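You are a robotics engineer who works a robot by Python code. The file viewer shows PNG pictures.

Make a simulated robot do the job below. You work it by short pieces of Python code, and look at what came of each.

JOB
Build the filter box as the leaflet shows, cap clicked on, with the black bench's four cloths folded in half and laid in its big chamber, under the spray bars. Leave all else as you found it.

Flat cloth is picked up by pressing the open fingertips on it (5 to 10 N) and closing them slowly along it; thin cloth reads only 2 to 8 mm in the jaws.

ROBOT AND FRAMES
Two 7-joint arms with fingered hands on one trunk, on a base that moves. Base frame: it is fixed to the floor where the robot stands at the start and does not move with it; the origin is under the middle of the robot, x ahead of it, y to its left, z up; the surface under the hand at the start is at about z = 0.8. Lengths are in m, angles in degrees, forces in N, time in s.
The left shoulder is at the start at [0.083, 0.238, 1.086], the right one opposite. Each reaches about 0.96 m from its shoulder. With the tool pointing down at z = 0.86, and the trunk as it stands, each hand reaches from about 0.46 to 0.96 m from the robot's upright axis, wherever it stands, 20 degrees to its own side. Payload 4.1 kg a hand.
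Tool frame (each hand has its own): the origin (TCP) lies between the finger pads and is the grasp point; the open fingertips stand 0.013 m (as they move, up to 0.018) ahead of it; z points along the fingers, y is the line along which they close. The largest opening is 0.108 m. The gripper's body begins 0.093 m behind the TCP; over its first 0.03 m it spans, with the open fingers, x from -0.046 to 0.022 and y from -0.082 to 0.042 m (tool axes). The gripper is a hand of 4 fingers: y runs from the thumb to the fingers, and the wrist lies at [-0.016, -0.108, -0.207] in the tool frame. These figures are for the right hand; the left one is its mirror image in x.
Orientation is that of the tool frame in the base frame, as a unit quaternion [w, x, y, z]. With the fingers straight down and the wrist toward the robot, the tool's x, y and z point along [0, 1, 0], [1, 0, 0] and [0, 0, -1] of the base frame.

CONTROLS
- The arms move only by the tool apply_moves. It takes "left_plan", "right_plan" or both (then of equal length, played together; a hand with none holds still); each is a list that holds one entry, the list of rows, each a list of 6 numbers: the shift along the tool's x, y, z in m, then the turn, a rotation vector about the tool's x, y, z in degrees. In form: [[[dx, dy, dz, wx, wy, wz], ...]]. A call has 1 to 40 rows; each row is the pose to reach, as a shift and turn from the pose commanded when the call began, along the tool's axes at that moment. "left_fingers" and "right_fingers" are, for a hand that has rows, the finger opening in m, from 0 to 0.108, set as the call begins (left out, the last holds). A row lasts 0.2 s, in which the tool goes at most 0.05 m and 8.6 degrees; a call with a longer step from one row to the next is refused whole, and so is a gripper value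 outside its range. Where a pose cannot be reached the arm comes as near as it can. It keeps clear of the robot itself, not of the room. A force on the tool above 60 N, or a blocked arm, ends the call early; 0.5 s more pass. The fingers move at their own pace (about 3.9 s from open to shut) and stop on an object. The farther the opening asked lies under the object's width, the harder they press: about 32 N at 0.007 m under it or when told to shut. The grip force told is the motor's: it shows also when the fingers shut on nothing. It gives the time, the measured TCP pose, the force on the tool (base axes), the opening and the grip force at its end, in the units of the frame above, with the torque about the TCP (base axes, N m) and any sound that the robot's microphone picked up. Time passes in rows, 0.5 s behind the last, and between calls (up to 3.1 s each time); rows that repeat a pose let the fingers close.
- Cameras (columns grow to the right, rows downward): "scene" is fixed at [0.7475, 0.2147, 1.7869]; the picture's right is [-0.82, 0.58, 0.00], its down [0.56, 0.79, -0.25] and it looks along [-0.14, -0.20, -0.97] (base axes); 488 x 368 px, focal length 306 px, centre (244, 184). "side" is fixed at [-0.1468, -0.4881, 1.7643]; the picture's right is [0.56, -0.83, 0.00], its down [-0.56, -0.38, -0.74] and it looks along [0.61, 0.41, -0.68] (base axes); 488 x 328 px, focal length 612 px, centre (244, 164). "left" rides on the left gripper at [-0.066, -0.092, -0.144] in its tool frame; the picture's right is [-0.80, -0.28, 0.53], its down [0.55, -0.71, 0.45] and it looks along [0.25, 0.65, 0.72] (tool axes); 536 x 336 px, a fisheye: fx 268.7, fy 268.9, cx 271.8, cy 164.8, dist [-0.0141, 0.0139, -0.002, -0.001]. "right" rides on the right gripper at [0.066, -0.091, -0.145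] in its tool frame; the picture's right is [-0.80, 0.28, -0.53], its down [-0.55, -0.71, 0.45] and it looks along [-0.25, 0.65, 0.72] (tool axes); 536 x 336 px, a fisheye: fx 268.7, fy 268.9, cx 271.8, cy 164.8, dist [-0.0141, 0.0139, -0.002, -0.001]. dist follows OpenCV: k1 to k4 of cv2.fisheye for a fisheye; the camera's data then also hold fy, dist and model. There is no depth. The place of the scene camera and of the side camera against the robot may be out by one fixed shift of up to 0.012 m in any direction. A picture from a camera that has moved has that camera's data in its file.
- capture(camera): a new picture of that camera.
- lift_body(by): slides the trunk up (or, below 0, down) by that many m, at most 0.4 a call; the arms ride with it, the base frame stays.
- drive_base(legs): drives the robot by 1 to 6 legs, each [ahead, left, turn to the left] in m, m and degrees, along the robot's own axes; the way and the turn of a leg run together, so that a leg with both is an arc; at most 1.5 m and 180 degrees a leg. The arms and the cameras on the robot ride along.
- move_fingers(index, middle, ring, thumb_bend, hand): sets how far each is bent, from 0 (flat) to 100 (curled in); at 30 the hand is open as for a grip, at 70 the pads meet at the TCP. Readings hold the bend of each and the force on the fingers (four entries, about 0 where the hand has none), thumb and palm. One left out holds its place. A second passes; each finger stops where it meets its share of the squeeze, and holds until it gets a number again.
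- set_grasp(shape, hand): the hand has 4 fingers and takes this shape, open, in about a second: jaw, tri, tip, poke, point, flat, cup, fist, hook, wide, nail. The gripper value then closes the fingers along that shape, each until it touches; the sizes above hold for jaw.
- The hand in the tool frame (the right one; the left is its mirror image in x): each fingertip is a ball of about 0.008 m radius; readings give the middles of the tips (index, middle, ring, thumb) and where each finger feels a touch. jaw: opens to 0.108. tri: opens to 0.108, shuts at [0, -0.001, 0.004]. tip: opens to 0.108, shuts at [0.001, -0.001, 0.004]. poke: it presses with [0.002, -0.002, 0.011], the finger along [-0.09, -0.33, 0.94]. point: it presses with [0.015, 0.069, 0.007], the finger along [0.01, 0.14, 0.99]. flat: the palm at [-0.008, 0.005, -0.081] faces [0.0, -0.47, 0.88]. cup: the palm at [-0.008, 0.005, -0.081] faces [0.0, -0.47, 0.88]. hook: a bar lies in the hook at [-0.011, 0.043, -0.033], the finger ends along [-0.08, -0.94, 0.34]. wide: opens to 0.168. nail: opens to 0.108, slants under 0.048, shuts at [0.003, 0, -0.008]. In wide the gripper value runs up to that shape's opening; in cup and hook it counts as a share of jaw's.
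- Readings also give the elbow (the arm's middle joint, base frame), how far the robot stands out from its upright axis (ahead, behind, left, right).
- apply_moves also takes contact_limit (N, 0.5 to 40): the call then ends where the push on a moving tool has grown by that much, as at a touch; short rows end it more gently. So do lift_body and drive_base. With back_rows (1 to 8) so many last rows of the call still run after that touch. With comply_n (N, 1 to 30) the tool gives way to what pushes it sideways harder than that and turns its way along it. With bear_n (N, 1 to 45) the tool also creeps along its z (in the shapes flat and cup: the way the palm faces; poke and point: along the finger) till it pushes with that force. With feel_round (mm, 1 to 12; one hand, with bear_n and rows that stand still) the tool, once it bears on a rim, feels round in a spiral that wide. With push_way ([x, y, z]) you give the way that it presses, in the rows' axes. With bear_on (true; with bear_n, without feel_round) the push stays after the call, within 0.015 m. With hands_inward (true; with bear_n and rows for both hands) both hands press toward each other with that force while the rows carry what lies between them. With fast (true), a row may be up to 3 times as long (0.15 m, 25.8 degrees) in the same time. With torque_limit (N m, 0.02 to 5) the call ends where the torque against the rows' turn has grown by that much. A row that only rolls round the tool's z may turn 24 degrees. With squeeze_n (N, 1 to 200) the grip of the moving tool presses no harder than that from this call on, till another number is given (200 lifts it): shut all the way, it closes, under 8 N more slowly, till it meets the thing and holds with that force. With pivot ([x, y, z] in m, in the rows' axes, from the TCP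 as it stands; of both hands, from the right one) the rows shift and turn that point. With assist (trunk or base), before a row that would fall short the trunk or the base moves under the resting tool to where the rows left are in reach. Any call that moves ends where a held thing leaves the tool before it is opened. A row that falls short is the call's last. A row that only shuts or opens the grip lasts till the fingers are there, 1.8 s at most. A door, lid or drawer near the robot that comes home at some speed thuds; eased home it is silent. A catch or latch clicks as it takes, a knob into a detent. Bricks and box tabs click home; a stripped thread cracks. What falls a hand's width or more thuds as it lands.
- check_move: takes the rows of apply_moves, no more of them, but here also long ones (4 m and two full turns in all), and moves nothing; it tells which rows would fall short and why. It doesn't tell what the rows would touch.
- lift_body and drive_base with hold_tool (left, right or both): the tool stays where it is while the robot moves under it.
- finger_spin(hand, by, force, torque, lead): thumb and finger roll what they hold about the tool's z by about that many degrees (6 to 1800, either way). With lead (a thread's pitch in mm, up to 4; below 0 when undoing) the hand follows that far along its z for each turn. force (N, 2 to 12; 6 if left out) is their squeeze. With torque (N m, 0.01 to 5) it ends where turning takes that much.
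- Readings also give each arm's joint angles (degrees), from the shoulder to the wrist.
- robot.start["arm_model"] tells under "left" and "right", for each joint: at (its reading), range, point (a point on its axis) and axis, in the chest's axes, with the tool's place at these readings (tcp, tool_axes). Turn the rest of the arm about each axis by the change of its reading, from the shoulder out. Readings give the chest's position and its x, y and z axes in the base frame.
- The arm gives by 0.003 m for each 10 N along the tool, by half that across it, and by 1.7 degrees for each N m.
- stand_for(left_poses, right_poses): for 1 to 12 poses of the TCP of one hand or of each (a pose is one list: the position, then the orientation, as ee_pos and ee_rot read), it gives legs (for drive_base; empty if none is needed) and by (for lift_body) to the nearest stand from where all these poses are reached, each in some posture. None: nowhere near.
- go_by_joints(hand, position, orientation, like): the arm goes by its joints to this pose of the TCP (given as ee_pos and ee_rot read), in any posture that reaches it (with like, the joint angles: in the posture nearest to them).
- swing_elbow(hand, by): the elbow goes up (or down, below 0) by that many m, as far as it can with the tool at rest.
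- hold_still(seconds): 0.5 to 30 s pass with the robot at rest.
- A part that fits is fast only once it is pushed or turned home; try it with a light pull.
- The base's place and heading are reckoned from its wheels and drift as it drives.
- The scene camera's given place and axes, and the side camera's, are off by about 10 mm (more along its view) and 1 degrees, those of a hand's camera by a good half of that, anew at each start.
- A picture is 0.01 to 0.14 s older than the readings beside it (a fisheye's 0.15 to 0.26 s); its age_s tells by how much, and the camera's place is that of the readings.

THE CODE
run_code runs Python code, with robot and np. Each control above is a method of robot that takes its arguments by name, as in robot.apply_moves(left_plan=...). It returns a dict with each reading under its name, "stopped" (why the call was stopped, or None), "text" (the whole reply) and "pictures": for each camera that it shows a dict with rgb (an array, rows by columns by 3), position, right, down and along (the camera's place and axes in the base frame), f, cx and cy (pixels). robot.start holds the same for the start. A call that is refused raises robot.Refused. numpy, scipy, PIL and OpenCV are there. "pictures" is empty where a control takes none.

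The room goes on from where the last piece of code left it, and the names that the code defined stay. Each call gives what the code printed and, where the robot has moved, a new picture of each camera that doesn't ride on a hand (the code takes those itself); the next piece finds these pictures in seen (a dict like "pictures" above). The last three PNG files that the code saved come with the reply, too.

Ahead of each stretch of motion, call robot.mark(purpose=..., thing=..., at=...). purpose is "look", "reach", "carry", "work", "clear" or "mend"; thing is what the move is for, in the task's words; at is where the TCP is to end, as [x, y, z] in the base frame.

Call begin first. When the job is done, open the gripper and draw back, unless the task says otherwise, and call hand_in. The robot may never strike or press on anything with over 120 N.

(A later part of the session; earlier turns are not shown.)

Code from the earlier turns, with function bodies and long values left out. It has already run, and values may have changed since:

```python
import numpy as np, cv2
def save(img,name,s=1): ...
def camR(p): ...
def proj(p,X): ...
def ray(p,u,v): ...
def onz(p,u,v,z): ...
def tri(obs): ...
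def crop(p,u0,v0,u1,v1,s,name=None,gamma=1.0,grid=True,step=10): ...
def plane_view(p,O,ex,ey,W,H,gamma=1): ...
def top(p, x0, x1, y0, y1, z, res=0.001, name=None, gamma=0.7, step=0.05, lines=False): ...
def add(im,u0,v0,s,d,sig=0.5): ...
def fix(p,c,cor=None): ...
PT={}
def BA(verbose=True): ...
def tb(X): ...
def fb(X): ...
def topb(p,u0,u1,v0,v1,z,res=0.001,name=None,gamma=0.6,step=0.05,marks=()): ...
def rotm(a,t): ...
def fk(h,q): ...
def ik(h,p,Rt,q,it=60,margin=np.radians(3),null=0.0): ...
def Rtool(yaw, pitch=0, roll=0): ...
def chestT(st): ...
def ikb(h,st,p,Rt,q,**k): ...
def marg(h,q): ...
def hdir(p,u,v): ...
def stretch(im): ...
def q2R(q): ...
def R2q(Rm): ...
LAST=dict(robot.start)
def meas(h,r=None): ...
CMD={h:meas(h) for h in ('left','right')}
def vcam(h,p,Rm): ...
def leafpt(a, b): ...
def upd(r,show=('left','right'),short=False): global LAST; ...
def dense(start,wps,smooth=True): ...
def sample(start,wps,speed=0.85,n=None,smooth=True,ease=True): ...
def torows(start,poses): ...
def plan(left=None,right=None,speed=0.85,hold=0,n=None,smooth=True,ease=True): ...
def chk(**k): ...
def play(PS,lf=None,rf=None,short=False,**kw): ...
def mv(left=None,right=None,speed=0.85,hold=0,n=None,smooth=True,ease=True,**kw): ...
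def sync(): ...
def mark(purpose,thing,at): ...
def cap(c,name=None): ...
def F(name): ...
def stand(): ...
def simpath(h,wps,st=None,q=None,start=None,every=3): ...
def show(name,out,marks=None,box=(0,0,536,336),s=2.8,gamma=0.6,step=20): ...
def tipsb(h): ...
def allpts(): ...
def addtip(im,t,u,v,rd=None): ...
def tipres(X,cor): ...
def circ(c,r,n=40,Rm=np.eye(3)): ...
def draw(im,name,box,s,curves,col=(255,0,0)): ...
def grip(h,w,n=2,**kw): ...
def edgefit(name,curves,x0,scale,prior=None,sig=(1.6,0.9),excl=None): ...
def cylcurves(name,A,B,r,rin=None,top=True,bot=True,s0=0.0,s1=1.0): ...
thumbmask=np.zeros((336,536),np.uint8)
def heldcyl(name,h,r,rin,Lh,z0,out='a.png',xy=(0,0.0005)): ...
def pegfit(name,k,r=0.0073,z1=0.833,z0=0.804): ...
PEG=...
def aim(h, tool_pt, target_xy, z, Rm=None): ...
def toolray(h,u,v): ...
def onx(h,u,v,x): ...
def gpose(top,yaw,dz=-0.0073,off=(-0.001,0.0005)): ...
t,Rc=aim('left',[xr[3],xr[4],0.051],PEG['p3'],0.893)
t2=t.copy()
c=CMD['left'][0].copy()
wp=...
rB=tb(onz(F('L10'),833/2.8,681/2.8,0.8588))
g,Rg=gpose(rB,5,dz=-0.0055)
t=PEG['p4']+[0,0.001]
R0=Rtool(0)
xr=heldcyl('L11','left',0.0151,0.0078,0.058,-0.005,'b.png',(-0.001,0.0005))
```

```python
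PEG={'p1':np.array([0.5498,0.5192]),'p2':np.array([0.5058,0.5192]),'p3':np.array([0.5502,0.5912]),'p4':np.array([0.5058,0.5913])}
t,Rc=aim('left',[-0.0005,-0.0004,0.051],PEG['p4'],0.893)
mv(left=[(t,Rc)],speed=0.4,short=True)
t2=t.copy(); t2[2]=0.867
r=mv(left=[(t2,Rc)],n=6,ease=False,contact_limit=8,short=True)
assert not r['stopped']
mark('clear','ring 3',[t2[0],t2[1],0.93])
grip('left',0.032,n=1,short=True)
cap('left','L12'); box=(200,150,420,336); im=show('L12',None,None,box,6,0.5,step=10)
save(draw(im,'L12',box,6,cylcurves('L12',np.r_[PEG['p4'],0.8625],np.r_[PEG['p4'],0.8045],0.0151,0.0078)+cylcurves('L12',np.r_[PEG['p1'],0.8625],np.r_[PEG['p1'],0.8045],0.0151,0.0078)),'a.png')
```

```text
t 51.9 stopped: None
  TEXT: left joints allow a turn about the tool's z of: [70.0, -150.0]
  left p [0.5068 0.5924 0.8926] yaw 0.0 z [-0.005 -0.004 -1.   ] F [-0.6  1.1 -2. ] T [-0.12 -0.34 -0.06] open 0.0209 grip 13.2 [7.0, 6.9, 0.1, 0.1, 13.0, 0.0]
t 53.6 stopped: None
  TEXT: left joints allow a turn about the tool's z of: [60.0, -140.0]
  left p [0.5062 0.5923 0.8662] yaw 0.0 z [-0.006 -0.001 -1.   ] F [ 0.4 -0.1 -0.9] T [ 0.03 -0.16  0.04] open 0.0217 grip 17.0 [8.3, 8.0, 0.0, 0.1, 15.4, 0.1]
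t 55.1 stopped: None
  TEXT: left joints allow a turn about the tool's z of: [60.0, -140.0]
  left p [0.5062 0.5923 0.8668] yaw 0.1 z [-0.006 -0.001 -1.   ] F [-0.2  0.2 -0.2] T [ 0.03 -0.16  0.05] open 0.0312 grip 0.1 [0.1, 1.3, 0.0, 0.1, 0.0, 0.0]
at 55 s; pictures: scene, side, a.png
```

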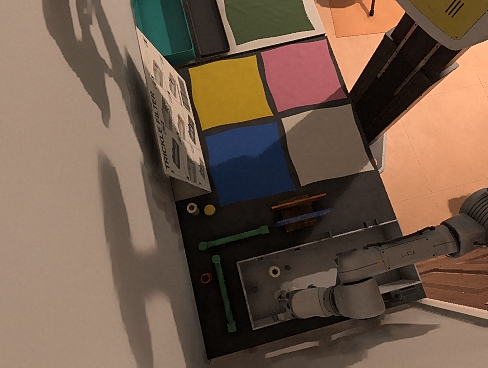

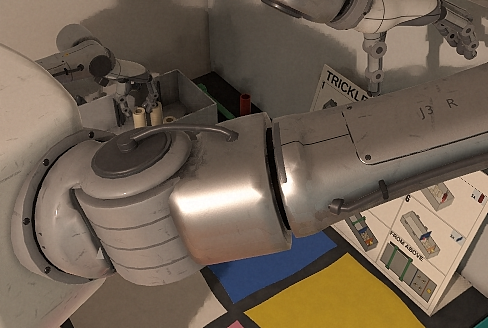

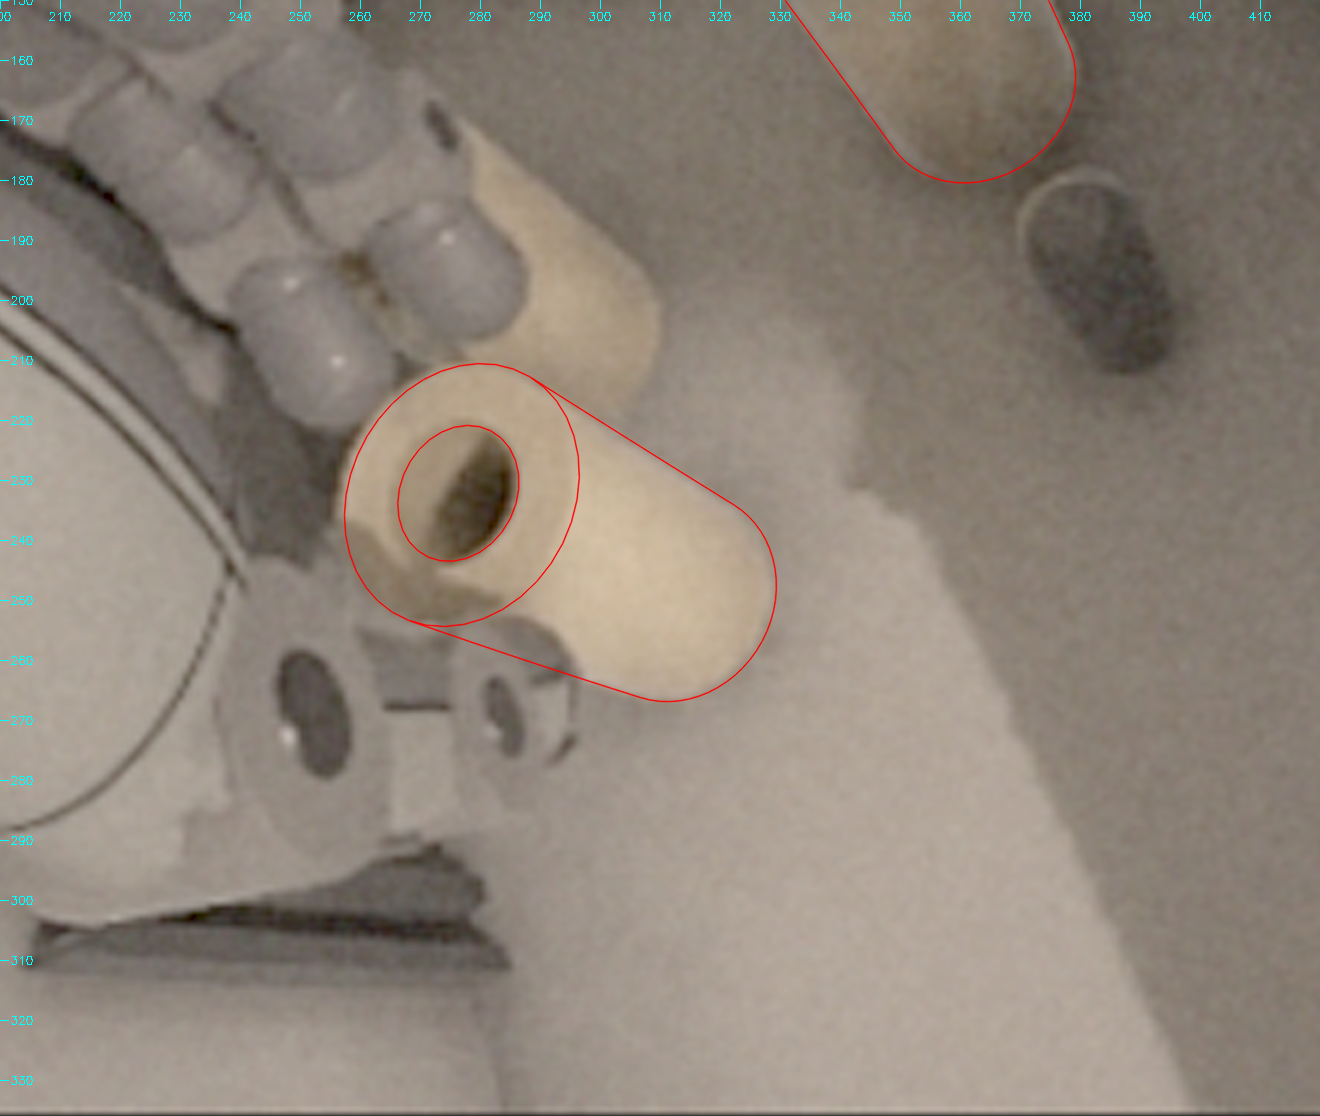

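```python
def handsph(h,op,shape='tri'):
    yt=op/2+0.008; S=[]
    pip=0.043+(yt-0.018)*(0.42 if yt<0.036 else 0.36)
    def chain(pts,nm):
        for a,b in zip(pts[:-1],pts[1:]):
            for s in np.linspace(0,1,4): S.append((nm,)+tuple(np.array(a)*(1-s)+np.array(b)*s))
    dip=min(yt+0.011,yt*0.8+0.015)
    chain([(-0.0095,yt,0.004,0.008),(-0.011,dip,-0.011,0.009),(-0.012,pip,-0.034,0.009),(-0.013,0.028,-0.08,0.012)],'index')
    if shape!='tip': chain([(0.0097,yt,0.004,0.008),(0.01,dip+0.002,-0.012,0.009),(0.01,pip+0.008,-0.038,0.01),(0.008,0.032,-0.085,0.012)],'middle')
    if shape=='jaw': chain([(0.028,yt,0.0,0.008),(0.029,dip,-0.015,0.009),(0.03,pip+0.003,-0.04,0.01),(0.029,0.027,-0.083,0.012)],'ring')
    else: chain([(0.027,-0.006,-0.06,0.008),(0.029,0.012,-0.042,0.01),(0.029,0.027,-0.083,0.012)],'ring')
    chain([(0.002,-yt,0.003,0.009),(0.003,-max(yt+0.010,0.024) if yt<0.04 else -yt*0.55-0.026,-0.018,0.011),(0.004,-0.037-0.3*(yt-0.02),-0.047,0.014),(0.0,-0.036,-0.075,0.022),(0.0,-0.045,-0.105,0.024)],'thumb')
    chain([(-0.003,0.018,-0.1,0.022),(0.002,-0.05,-0.135,0.026)],'palm'); chain([(0.03,0.012,-0.098,0.02),(0.028,-0.055,-0.13,0.024)],'palm')
    chain([(0.016,-0.065,-0.15,0.038),(0.016,-0.108,-0.207,0.062)],'wrist')
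    chain([(-0.066,-0.092,-0.144,0.024),(-0.02,-0.08,-0.16,0.012)],'cam')
    A=np.array([s[1:] for s in S]); 
    if h=='right': A[:,0]*=-1
    return [s[0] for s in S],A
def dbox(P_,lo,hi):
    lo=np.array(lo);hi=np.array(hi); d=np.maximum(lo-P_,P_-hi); return np.linalg.norm(np.maximum(d,0),axis=1)+np.minimum(d.max(1),0)
def dleaf(P_):
    n=np.array([-0.963,0,0.268]); a=(P_-[0.675,0,0.803])@n; b=np.maximum(P_[:,1]-0.232,-0.15-P_[:,1]); c=P_[:,2]-1.098
    d=np.stack([a,b,c],1); return np.linalg.norm(np.maximum(d,0),axis=1)+np.minimum(d.max(1),0)
BOX=dict(u0=0.169,u1=0.6485,v0=0.466,v1=0.647,z=0.9015)
OB={'backwall':lambda P_:0.801-P_[:,0],'leftwall':lambda P_:0.725-P_[:,1],'leaflet':dleaf,
 'bench':lambda P_:dbox(P_,[0.118,-1.5,0.7],[0.8,0.72,0.8005]),
 'boxR':lambda P_:dbox(P_,[BOX['u0'],BOX['v0'],0.8],[BOX['u1'],BOX['v0']+0.004,BOX['z']]),
 'boxL':lambda P_:dbox(P_,[BOX['u0'],BOX['v1']-0.004,0.8],[BOX['u1'],BOX['v1'],BOX['z']]),
 'boxF':lambda P_:dbox(P_,[BOX['u1']-0.004,BOX['v0'],0.8],[BOX['u1'],BOX['v1'],BOX['z']]),
 'boxN':lambda P_:dbox(P_,[BOX['u0'],BOX['v0'],0.8],[BOX['u0']+0.004,BOX['v1'],BOX['z']]),
 'blue':lambda P_:dbox(P_,[0.341,0.386,0.8],[0.51,0.393,0.914]),'orange':lambda P_:dbox(P_,[0.34,0.337,0.8],[0.51,0.344,0.879])}
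def dcyl(P_,c,r,z0,z1):
    d=np.stack([np.hypot(P_[:,0]-c[0],P_[:,1]-c[1])-r,np.maximum(z0-P_[:,2],P_[:,2]-z1)],1); return np.linalg.norm(np.maximum(d,0),axis=1)+np.minimum(d.max(1),0)
for k in ('p1','p3','p4'): OB['ring_'+k]=(lambda c:lambda P_:dcyl(P_,c,0.0151,0.8,0.8625))(PEG[k])
def clear(h,p,Rm,op,shape='tri',n=3,skip=()):
    nm,A=handsph(h,op,shape); P_=np.asarray(p)+A[:,:3]@Rm.T; out=[]
    for k,f in OB.items():
        if k in skip: continue
        d=f(P_)-A[:,3]; i=d.argmin(); out.append((round(float(d[i]),4),k,nm[i]))
    return sorted(out)[:n]
rA=tb(PT['rA'])
for yaw,pit,rol in [(0,0,0),(20,0,-10),(30,0,-10),(30,0,-15),(35,0,-15),(40,0,-15),(30,5,-10),(25,8,-10)]:
    Rg=Rtool(yaw,pit,rol); q,ep,er,pts=ikb('left',(0,0,20.7,0.18),rA-[0,0,0.008],Rg,np.radians(LAST['left_joint angles']),null=0.2)
    print(yaw,pit,rol,clear('left',rA-[0,0,0.008],Rg,0.04),round(ep,3),round(marg('left',q)),pts[3].round(2))
pp=tb(PT['pipe'])
for yaw,pit,rol in [(0,0,0),(30,0,0),(45,0,0),(55,0,0)]:
    Rg=Rtool(yaw,pit,rol); q,ep,er,pts=ikb('left',(0,0,20.7,0.18),pp-[0,0,0.008],Rg,np.radians(LAST['left_joint angles']),null=0.2)
    print('pipe',yaw,clear('left',pp-[0,0,0.008],Rg,0.036),round(ep,3),round(marg('left',q)))
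for yaw in (-90,-60,-30,0,30,45,60,75,90,110):
    print('spigot',yaw,clear('left',[0.618,0.556,0.863],Rtool(yaw),0.028),clear('left',[0.618,0.556,0.885],Rtool(yaw),0.036,n=1))
```

```text
0 0 0 [(-0.0071, 'backwall', 'middle'), (0.0195, 'leaflet', 'index'), (0.0382, 'bench', 'index')] 0.0 37 [0.3  0.38 1.08]
20 0 -10 [(0.0019, 'backwall', 'middle'), (0.0226, 'leaflet', 'thumb'), (0.0366, 'bench', 'middle')] 0.0 36 [0.29 0.37 1.06]
30 0 -10 [(0.0053, 'backwall', 'index'), (0.016, 'leaflet', 'thumb'), (0.0366, 'bench', 'middle')] 0.0 33 [0.3  0.36 1.05]
30 0 -15 [(0.0069, 'backwall', 'index'), (0.0211, 'leaflet', 'thumb'), (0.0359, 'bench', 'middle')] 0.0 35 [0.29 0.37 1.04]
35 0 -15 [(0.0089, 'backwall', 'index'), (0.0179, 'leaflet', 'thumb'), (0.0359, 'bench', 'middle')] 0.0 33 [0.29 0.36 1.04]
40 0 -15 [(0.0112, 'backwall', 'index'), (0.0146, 'leaflet', 'thumb'), (0.0359, 'bench', 'middle')] 0.0 32 [0.29 0.35 1.04]
30 5 -10 [(0.0081, 'backwall', 'index'), (0.0135, 'leaflet', 'thumb'), (0.0355, 'bench', 'thumb')] 0.0 33 [0.28 0.36 1.04]
25 8 -10 [(0.0088, 'backwall', 'index'), (0.0165, 'leaflet', 'thumb'), (0.0341, 'bench', 'thumb')] 0.0 34 [0.27 0.36 1.03]
pipe 0 [(-0.01, 'backwall', 'middle'), (0.0451, 'boxF', 'thumb'), (0.0462, 'bench', 'index')] 0.0 36
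pipe 30 [(-0.0007, 'backwall', 'index'), (0.0462, 'bench', 'index'), (0.0486, 'boxF', 'thumb')] 0.0 39
pipe 45 [(0.0041, 'backwall', 'index'), (0.0462, 'bench', 'index'), (0.0541, 'boxF', 'thumb')] 0.0 32
pipe 55 [(0.009, 'backwall', 'index'), (0.0462, 'bench', 'index'), (0.0592, 'boxF', 'thumb')] 0.0 26
spigot -90 [(-0.0065, 'boxF', 'ring'), (-0.001, 'leftwall', 'wrist'), (0.0233, 'boxR', 'middle')] [(-0.001, 'leftwall', 'wrist')]
spigot -60 [(-0.0109, 'boxF', 'middle'), (0.0055, 'leftwall', 'wrist'), (0.0323, 'boxR', 'index')] [(-0.0101, 'boxF', 'middle')]
spigot -30 [(-0.0101, 'boxF', 'index'), (0.024, 'ring_p3', 'thumb'), (0.0391, 'leftwall', 'wrist')] [(-0.0089, 'boxF', 'middle')]
spigot 0 [(-0.0101, 'boxF', 'index'), (0.0269, 'ring_p3', 'thumb'), (0.0319, 'ring_p1', 'thumb')] [(-0.0096, 'boxF', 'index')]
spigot 30 [(-0.0096, 'boxF', 'middle'), (0.0246, 'ring_p1', 'thumb'), (0.0389, 'ring_p3', 'thumb')] [(-0.0102, 'boxF', 'middle')]
spigot 45 [(-0.0103, 'boxF', 'middle'), (0.0254, 'ring_p1', 'thumb'), (0.0327, 'boxL', 'middle')] [(-0.0096, 'boxF', 'index')]
spigot 60 [(-0.0106, 'boxF', 'index'), (0.0264, 'boxL', 'middle'), (0.0291, 'ring_p1', 'thumb')] [(-0.0099, 'boxF', 'index')]
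spigot 75 [(-0.0057, 'boxF', 'index'), (0.0235, 'boxL', 'middle'), (0.0351, 'ring_p1', 'thumb')] [(-0.0032, 'boxF', 'index')]
spigot 90 [(0.0055, 'boxF', 'index'), (0.0243, 'boxL', 'middle'), (0.0349, 'ring_p3', 'middle')] [(0.0063, 'boxF', 'index')]
spigot 110 [(0.0047, 'boxF', 'thumb'), (0.0252, 'ring_p3', 'middle'), (0.0309, 'boxL', 'middle')] [(0.0061, 'boxF', 'thumb')]
at 55 s; pictures: none, as the robot has not moved
```

```python
c=CMD['left'][0].copy()
RA=Rtool(35,2,-15)
g=rA+[0,0,-0.008]-RA@[-0.001,0.0008,0]
g[:2]=rA[:2]-(RA@[-0.001,0.0008,0.004])[:2]
mark('reach','ring 4',g)
mv(left=[([c[0],c[1],0.905],Rtool(0)),([c[0]+0.03,c[1]-0.04,0.95],Rtool(5)),([0.64,0.42,0.95],Rtool(20,1,-8))],lf=0.041,short=True)
upd(robot.lift_body(by=-0.12,hold_tool='left'),('left',)); sync()
wp=[([g[0]-0.02,g[1]+0.02,0.925],RA),([g[0],g[1],0.89],RA)]
print(min(clear('left',p,Rm,0.041,n=1) for p,Rm in sample(CMD['left'],wp+[(g,RA)],0.3)))
mv(left=wp,speed=0.6,hold=1)
cap('left','L13'); show('L13','a.png',{**allpts(),**tipsb('left')});
```

```text
t 57.8 stopped: None
  TEXT: left joints allow a turn about the tool's z of: [90.0, -100.0]
  left p [0.6404 0.4192 0.9494] yaw 20.1 z [ 0.062 -0.123 -0.99 ] F [-0.  -0.5 -0.3] T [ 0.22 -0.12  0.12] open 0.0407 grip 0.1 [0.0, 0.0, 0.1, 0.1, 0.1, 0.1]
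t 60.2 stopped: None
  left p [0.6402 0.4187 0.95  ] yaw 20.0 z [ 0.064 -0.124 -0.99 ] F [-0.8 -1.7 -1.3] T [ 0.38 -0.35  0.22] open 0.0407 grip 0.1 [0.0, 0.1, 0.0, 0.0, 0.0, 0.0]
    q [39.8, 22.5, -24.6, 93.4, 22.6, -81.8, 39.1] elbow [0.208 0.443 1.01 ] tips [[-0.0086, 0.0282, 0.0045], [0.0091, 0.0279, 0.0042], [0.0269, -0.0075, -0.0602], [0.0019, -0.0297, 0.0026]] chest z 1.261
[(0.0117, 'backwall', 'index')]
t 62.3 stopped: None
  TEXT: left joints allow a turn about the tool's z of: [100.0, -60.0]
  left p [0.7402 0.2773 0.8888] yaw 35.0 z [ 0.171 -0.196 -0.965] F [ 0.2 -1.6 -0.5] T [ 0.3  -0.26  0.37] open 0.0407 grip 0.0 [0.0, 0.1, 0.0, 0.0, 0.0, 0.1]
    q [50.4, 11.1, -45.6, 70.0, 12.5, -68.6, 74.4] elbow [0.281 0.366 1.036] tips [[-0.0086, 0.0282, 0.0045], [0.0091, 0.0279, 0.0042], [0.0269, -0.0075, -0.0602], [0.0019, -0.0297, 0.0026]] chest z 1.2615
at 62 s; pictures: scene, side, a.png
```

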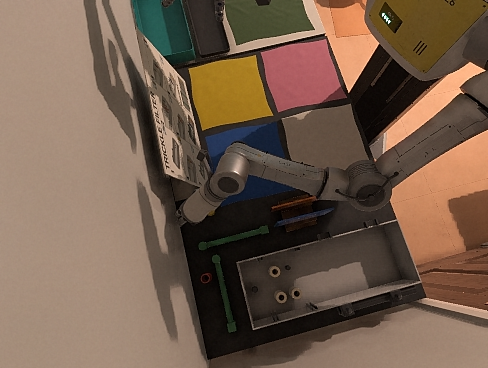

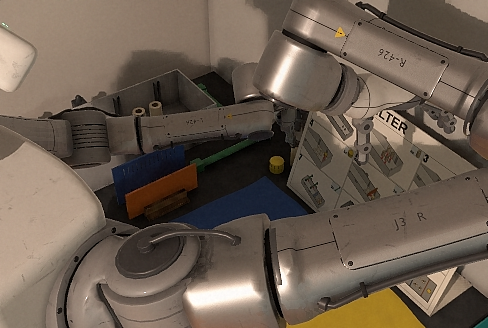

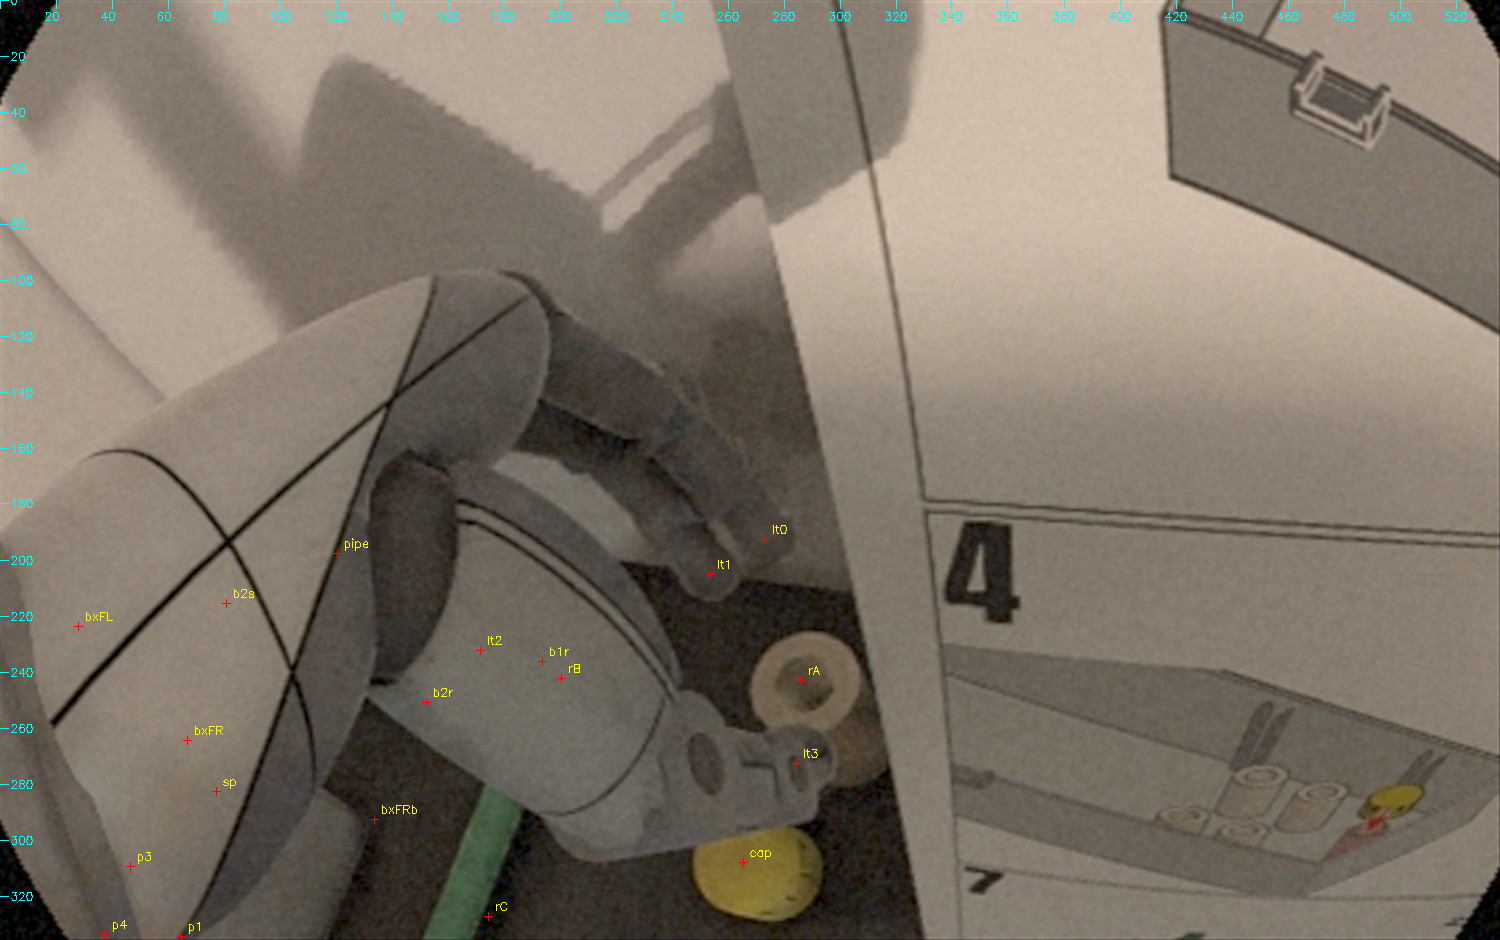

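```python
loc=tb(onz(F('L13'),804/2.8,682/2.8,0.8588)); print(loc, rA)
ctr=(loc+rA)/2
t,Rc=aim('left',[-0.001,0.0008,0.004],ctr[:2],0.851)
print(clear('left',t,Rc,0.041))
r=mv(left=[(t,Rc)],n=4,ease=False,contact_limit=7,short=True)
assert not r['stopped']
grip('left',0.018,n=2)
assert LAST['left_finger_force']>5 and LAST['left_opening']>0.017
p,Rm=meas('left'); topT=Rm.T@(ctr-p); axT=Rm.T@[0,0,-1.]; print('top in tool',topT,'axis',axT)
tt=PEG['p2']
mark('carry','ring 4',[tt[0],tt[1],0.87])
RP=Rtool(0,2,-15); tp=np.r_[tt,0.912]-RP@topT
wp=[([t[0]-0.008,t[1]+0.008,0.92],RA),([t[0]-0.06,t[1]+0.06,0.985],Rtool(28,2,-15)),([tp[0]+0.02,tp[1]-0.02,0.985],Rtool(3,2,-15)),([tp[0],tp[1],0.95],RP),(tp,RP)]
print(min(clear('left',p,Rm,0.022,n=1) for p,Rm in sample(CMD['left'],wp,0.3)))
mv(left=wp,hold=1)
cap('left','L14')
def heldcyl2(name,h,r,rin,Lh,top,ax,out='a.png',box=(220,170,360,300)):
    p,Rm=meas(h); bot=top+ax*Lh
    def ends(x):
        A=np.array(x[:3]); d=np.array([x[3],x[4],bot[2]])-A; return A,A+d/np.linalg.norm(d)*Lh
    def cv(x):
        A,B=ends(x); return cylcurves(name,p+Rm@A,p+Rm@B,r,rin)
    x,sc=edgefit(name,cv,[*top,*bot[:2]],[0.001]*5,lambda x:0.4*((x[2]-top[2])/0.001)**2,sig=(2.5,1.4,0.9),excl=thumbmask if h=='left' else None)
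    A,B=ends(x); print('top',A.round(4),'bottom',B.round(4),'world axis',(Rm@(B-A)/Lh).round(3),'score %.1f'%sc)
    im=show(name,None,None,box,7,step=10); save(draw(im,name,box,7,cv(x)),out)
    return A,B
A_,B_=heldcyl2('L14','left',0.0151,0.0078,0.058,topT,axT,'b.png')
show('L14','a.png',{**allpts(),**tipsb('left')});
```

```text
[0.74237511 0.27562785 0.8588    ] [0.74286622 0.27650803 0.85872974]
[(0.0111, 'backwall', 'index'), (0.0183, 'leaflet', 'thumb'), (0.0383, 'bench', 'thumb')]
t 64.2 stopped: None
  TEXT: left joints allow a turn about the tool's z of: [60.0, -50.0]
  left p [0.7412 0.2777 0.851 ] yaw 35.0 z [ 0.171 -0.196 -0.965] F [-1.  -1.2 -1.4] T [ 0.37 -0.43  0.19] open 0.0407 grip 0.0 [0.0, 0.0, 0.0, 0.0, 0.0, 0.1]
t 65.7 stopped: None
  TEXT: left joints allow a turn about the tool's z of: [60.0, -50.0]
  left p [0.7412 0.2775 0.851 ] yaw 35.0 z [ 0.171 -0.196 -0.965] F [-0.9 -1.4 -1.3] T [ 0.4 -0.4  0.2] open 0.0224 grip 23.7 [11.3, 9.2, 0.0, 0.0, 20.8, 0.1]
    q [48.9, 9.6, -46.6, 65.0, 10.6, -63.4, 75.0] elbow [0.276 0.356 1.026] tips [[-0.0087, 0.0188, 0.0042], [0.0108, 0.0188, 0.0027], [0.0272, -0.0071, -0.067], [0.0001, -0.0185, 0.0024]] chest z 1.2615
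top in tool [-0.00394797  0.00060156 -0.00696551] axis [ 0.25910729 -0.02869734  0.96542212]
[(0.0145, 'backwall', 'index')]
t 69.8 stopped: None
  TEXT: left joints allow a turn about the tool's z of: [170.0, -150.0]
  left p [0.5057 0.5218 0.9033] yaw 0.0 z [ 0.033 -0.262 -0.965] F [-1.6 -1.  -0.4] T [ 0.34 -0.32  0.3 ] open 0.0224 grip 20.3 [10.4, 7.7, 0.0, 0.0, 17.3, 0.1]
    q [25.3, 50.8, -23.8, 102.3, 62.4, -60.0, 15.8] elbow [0.047 0.567 1.054] tips [[-0.0096, 0.0186, 0.0039], [0.0091, 0.0184, 0.0045], [0.0269, -0.0042, -0.0707], [0.0014, -0.0192, 0.0031]] chest z 1.2621
top [-0.0044  0.0019 -0.0069] bottom [ 0.0096 -0.0007  0.0493] world axis [-0.01 -0.02 -1.  ] score 23.1
at 70 s; pictures: scene, side, b.png, a.png
```

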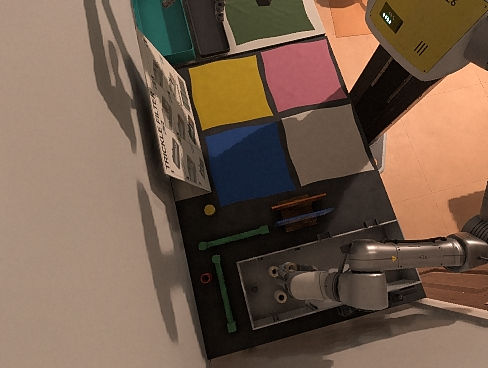

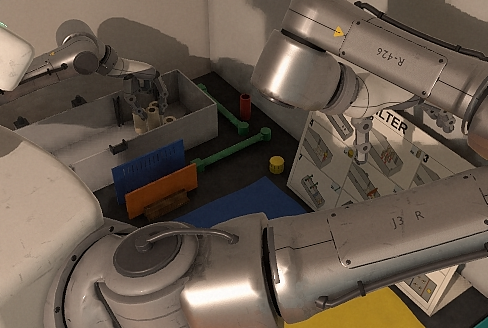

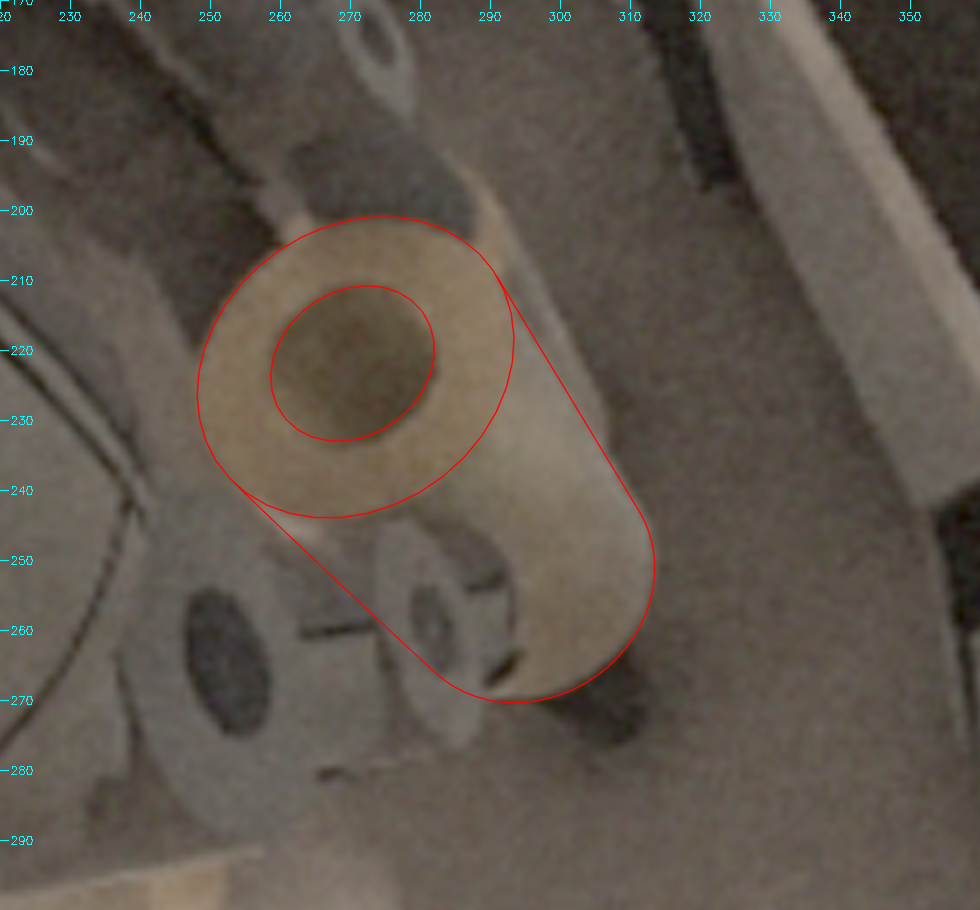

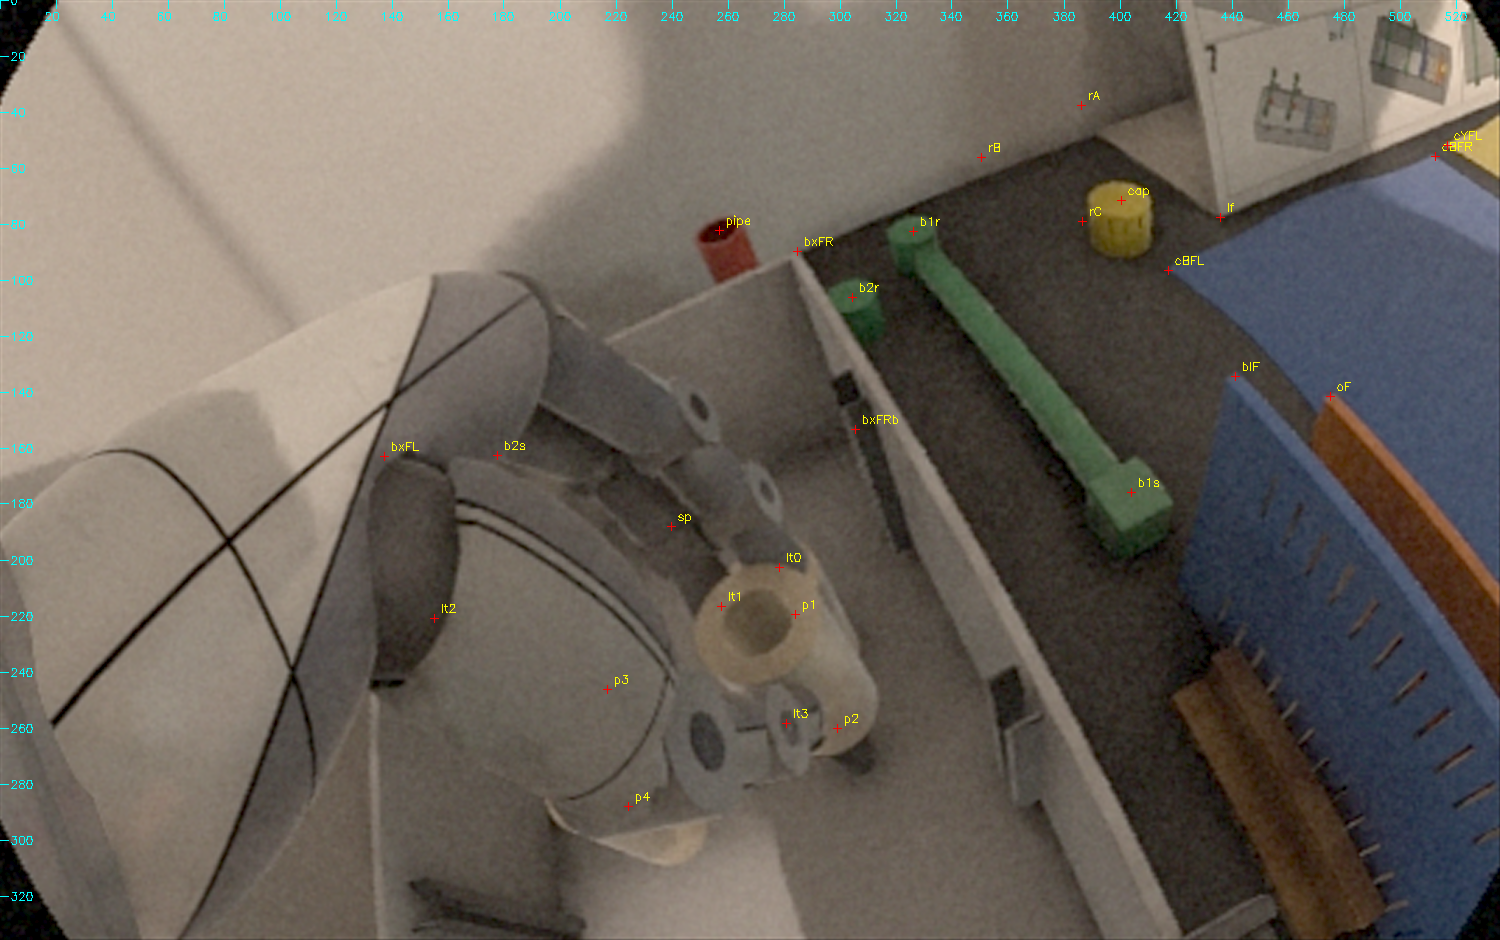

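```python
t,Rc=aim('left',B_,PEG['p2'],0.893)
t2=t.copy(); t2[2]=0.868
print(clear('left',t2,Rc,0.032))
mv(left=[(t,Rc)],speed=0.4,short=True)
r=mv(left=[(t2,Rc)],n=6,ease=False,contact_limit=8,short=True)
assert not r['stopped']
mark('clear','ring 4',[t2[0],t2[1],0.93])
grip('left',0.033,n=1,short=True)
cap('left','L15'); box=(200,150,420,336); im=show('L15',None,None,box,6,0.5,step=10)
save(draw(im,'L15',box,6,cylcurves('L15',np.r_[PEG['p2'],0.8625],np.r_[PEG['p2'],0.8045],0.0151,0.0078)),'a.png')
OB['ring_p2']=lambda P_:dcyl(P_,PEG['p2'],0.0151,0.8,0.8625)
pp=tb(PT['pipe'])
def upfit(name,c,r,rin,z1,z0,s1=1.0,bot=True):
    cv=lambda x:cylcurves(name,np.array([x[0],x[1],z1]),np.array([x[0],x[1],z0]),x[2],x[3] if rin else None,bot=bot,s1=s1)
    x,sc=edgefit(name,cv,[c[0],c[1],r,rin or 0],[0.001,0.001,0.0004,0.0004]); print(name,x.round(4),round(sc,1)); return cv(x)
b1=(250,70,310,130); b2=(295,35,355,95); b3=(310,160,350,200)
i1=draw(show('L5',None,None,b1,9,step=10),'L5',b1,9,upfit('L5',pp,0.012,0.0095,0.8667,0.8005,0.4,False))
i2=draw(show('L8',None,None,b2,9,step=10),'L8',b2,9,upfit('L8',pp,0.012,0.0095,0.8667,0.8005,0.4,False))
i3=show('L8',None,None,b3,13.5,0.4,step=10)
save(np.hstack([i1,i2,i3]),'b.png')
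```

```text
[(-0.0002, 'ring_p1', 'middle'), (0.0324, 'ring_p4', 'ring'), (0.034, 'boxR', 'index')]
t 70.5 stopped: None
  TEXT: left joints allow a turn about the tool's z of: [170.0, -160.0]
  left p [0.5043 0.5232 0.8926] yaw 0.0 z [ 0.033 -0.262 -0.965] F [ 0.3 -1.7 -0.1] T [ 0.37 -0.15  0.28] open 0.022 grip 17.8 [9.0, 6.6, 0.0, 0.0, 15.0, 0.1]
t 72.2 stopped: None
  TEXT: left joints allow a turn about the tool's z of: [110.0, -100.0]
  left p [0.5047 0.5224 0.8676] yaw 0.0 z [ 0.033 -0.262 -0.965] F [-1.  -1.4 -0.4] T [ 0.33 -0.37  0.32] open 0.022 grip 18.9 [9.2, 6.9, 0.0, 0.0, 14.5, 0.1]
t 73.5 stopped: None
  TEXT: left joints allow a turn about the tool's z of: [110.0, -100.0]
  left p [0.5044 0.5224 0.8676] yaw 0.0 z [ 0.033 -0.262 -0.965] F [-1.2 -1.4  0.1] T [ 0.32 -0.38  0.32] open 0.0315 grip 0.1 [0.0, 0.3, 0.1, 0.1, 0.1, 0.0]
L5 [0.7494 0.488  0.0117 0.0114] 37.8
L8 [0.75   0.4864 0.0112 0.0111] 37.7
at 74 s; pictures: scene, side, a.png, b.png
```

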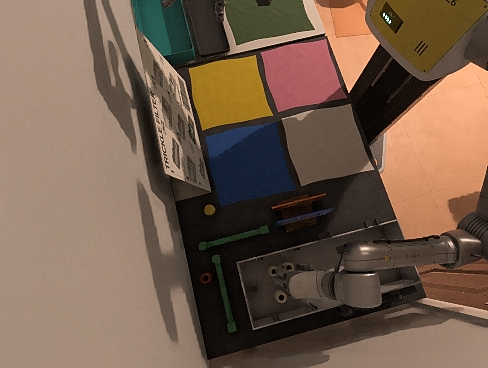

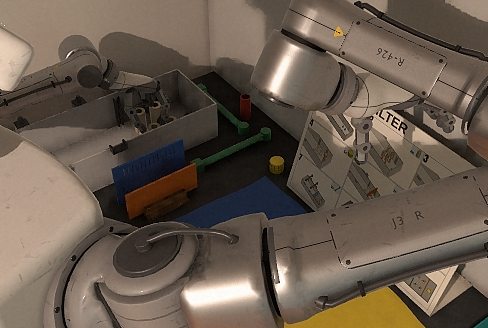

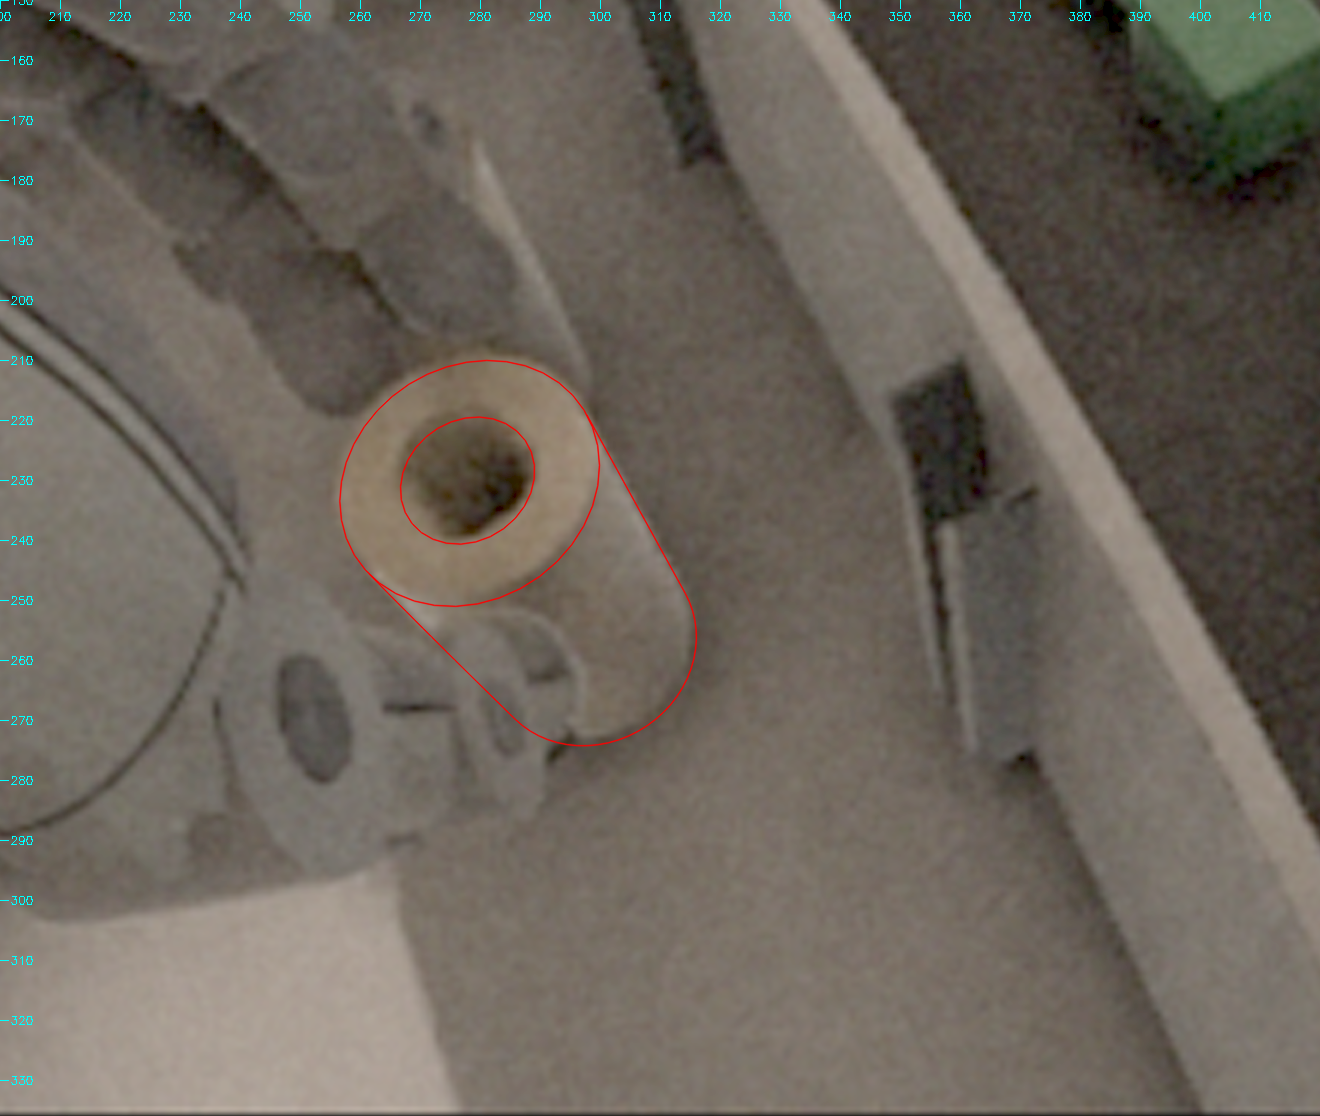

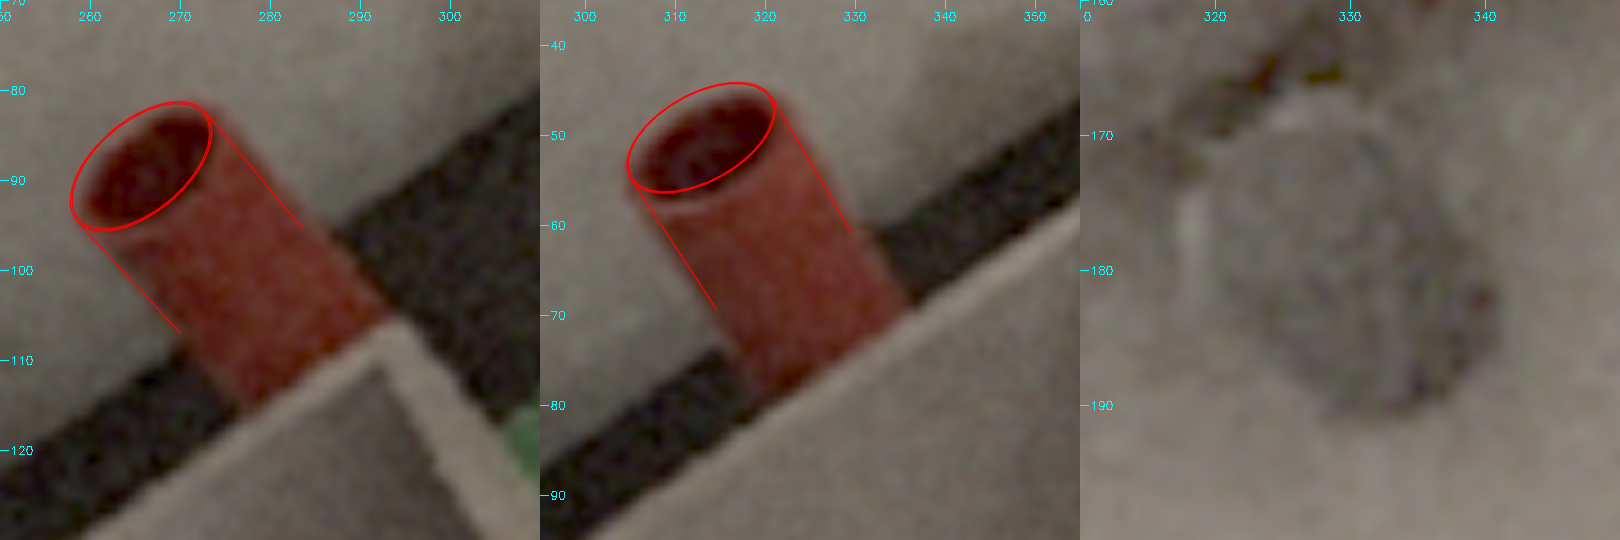

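```python
c=CMD['left'][0].copy()
g,Rg=gpose(pp,58,dz=-0.008,off=(-0.0008,0.001))
wp=[([c[0],c[1],0.905],CMD['left'][1]),([c[0]+0.04,c[1]-0.005,0.95],Rtool(12,1,-10)),([g[0]-0.04,g[1],0.95],Rtool(52)),([g[0],g[1],0.90],Rg)]
print(min(clear('left',p,Rm,0.037,n=1) for p,Rm in sample(CMD['left'],wp+[(g,Rg)],0.3)[4:]))
sp=tb(PT['sp'])
chk(left=wp+[(g,Rg),([g[0],g[1],0.985],Rg),([sp[0],sp[1],0.985],Rtool(95)),([sp[0],sp[1],0.86],Rtool(95))])
mark('reach','standpipe',g)
mv(left=wp,lf=0.037,hold=1)
cap('left','L16'); show('L16','a.png',{**allpts(),**tipsb('left')});
```

```text
[(0.0118, 'backwall', 'index')]
24 rows: every row is in reach
left fingertips at the last pose, as now bent (base frame): [[0.79, 0.322, 0.855], [0.772, 0.327, 0.855], [0.748, 0.305, 0.929], [0.766, 0.278, 0.856]]
t 77.1 stopped: None
  TEXT: left joints allow a turn about the tool's z of: [70.0, -10.0]
  left p [0.7449 0.4872 0.8989] yaw 58.0 z [-0.006  0.005 -1.   ] F [ 1.4  0.9 -1.7] T [-0.05 -0.09  0.15] open 0.0372 grip 0.2 [0.0, 0.0, 0.0, 0.0, 0.0, 0.0]
    q [64.1, 12.7, -43.9, 37.2, 16.4, -71.8, 73.2] elbow [0.332 0.37  1.12 ] tips [[-0.0092, 0.0266, 0.0036], [0.009, 0.027, 0.0044], [0.0271, -0.008, -0.0595], [0.002, -0.0261, 0.0031]] chest z 1.2621
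at 77 s; pictures: scene, side, a.png
```

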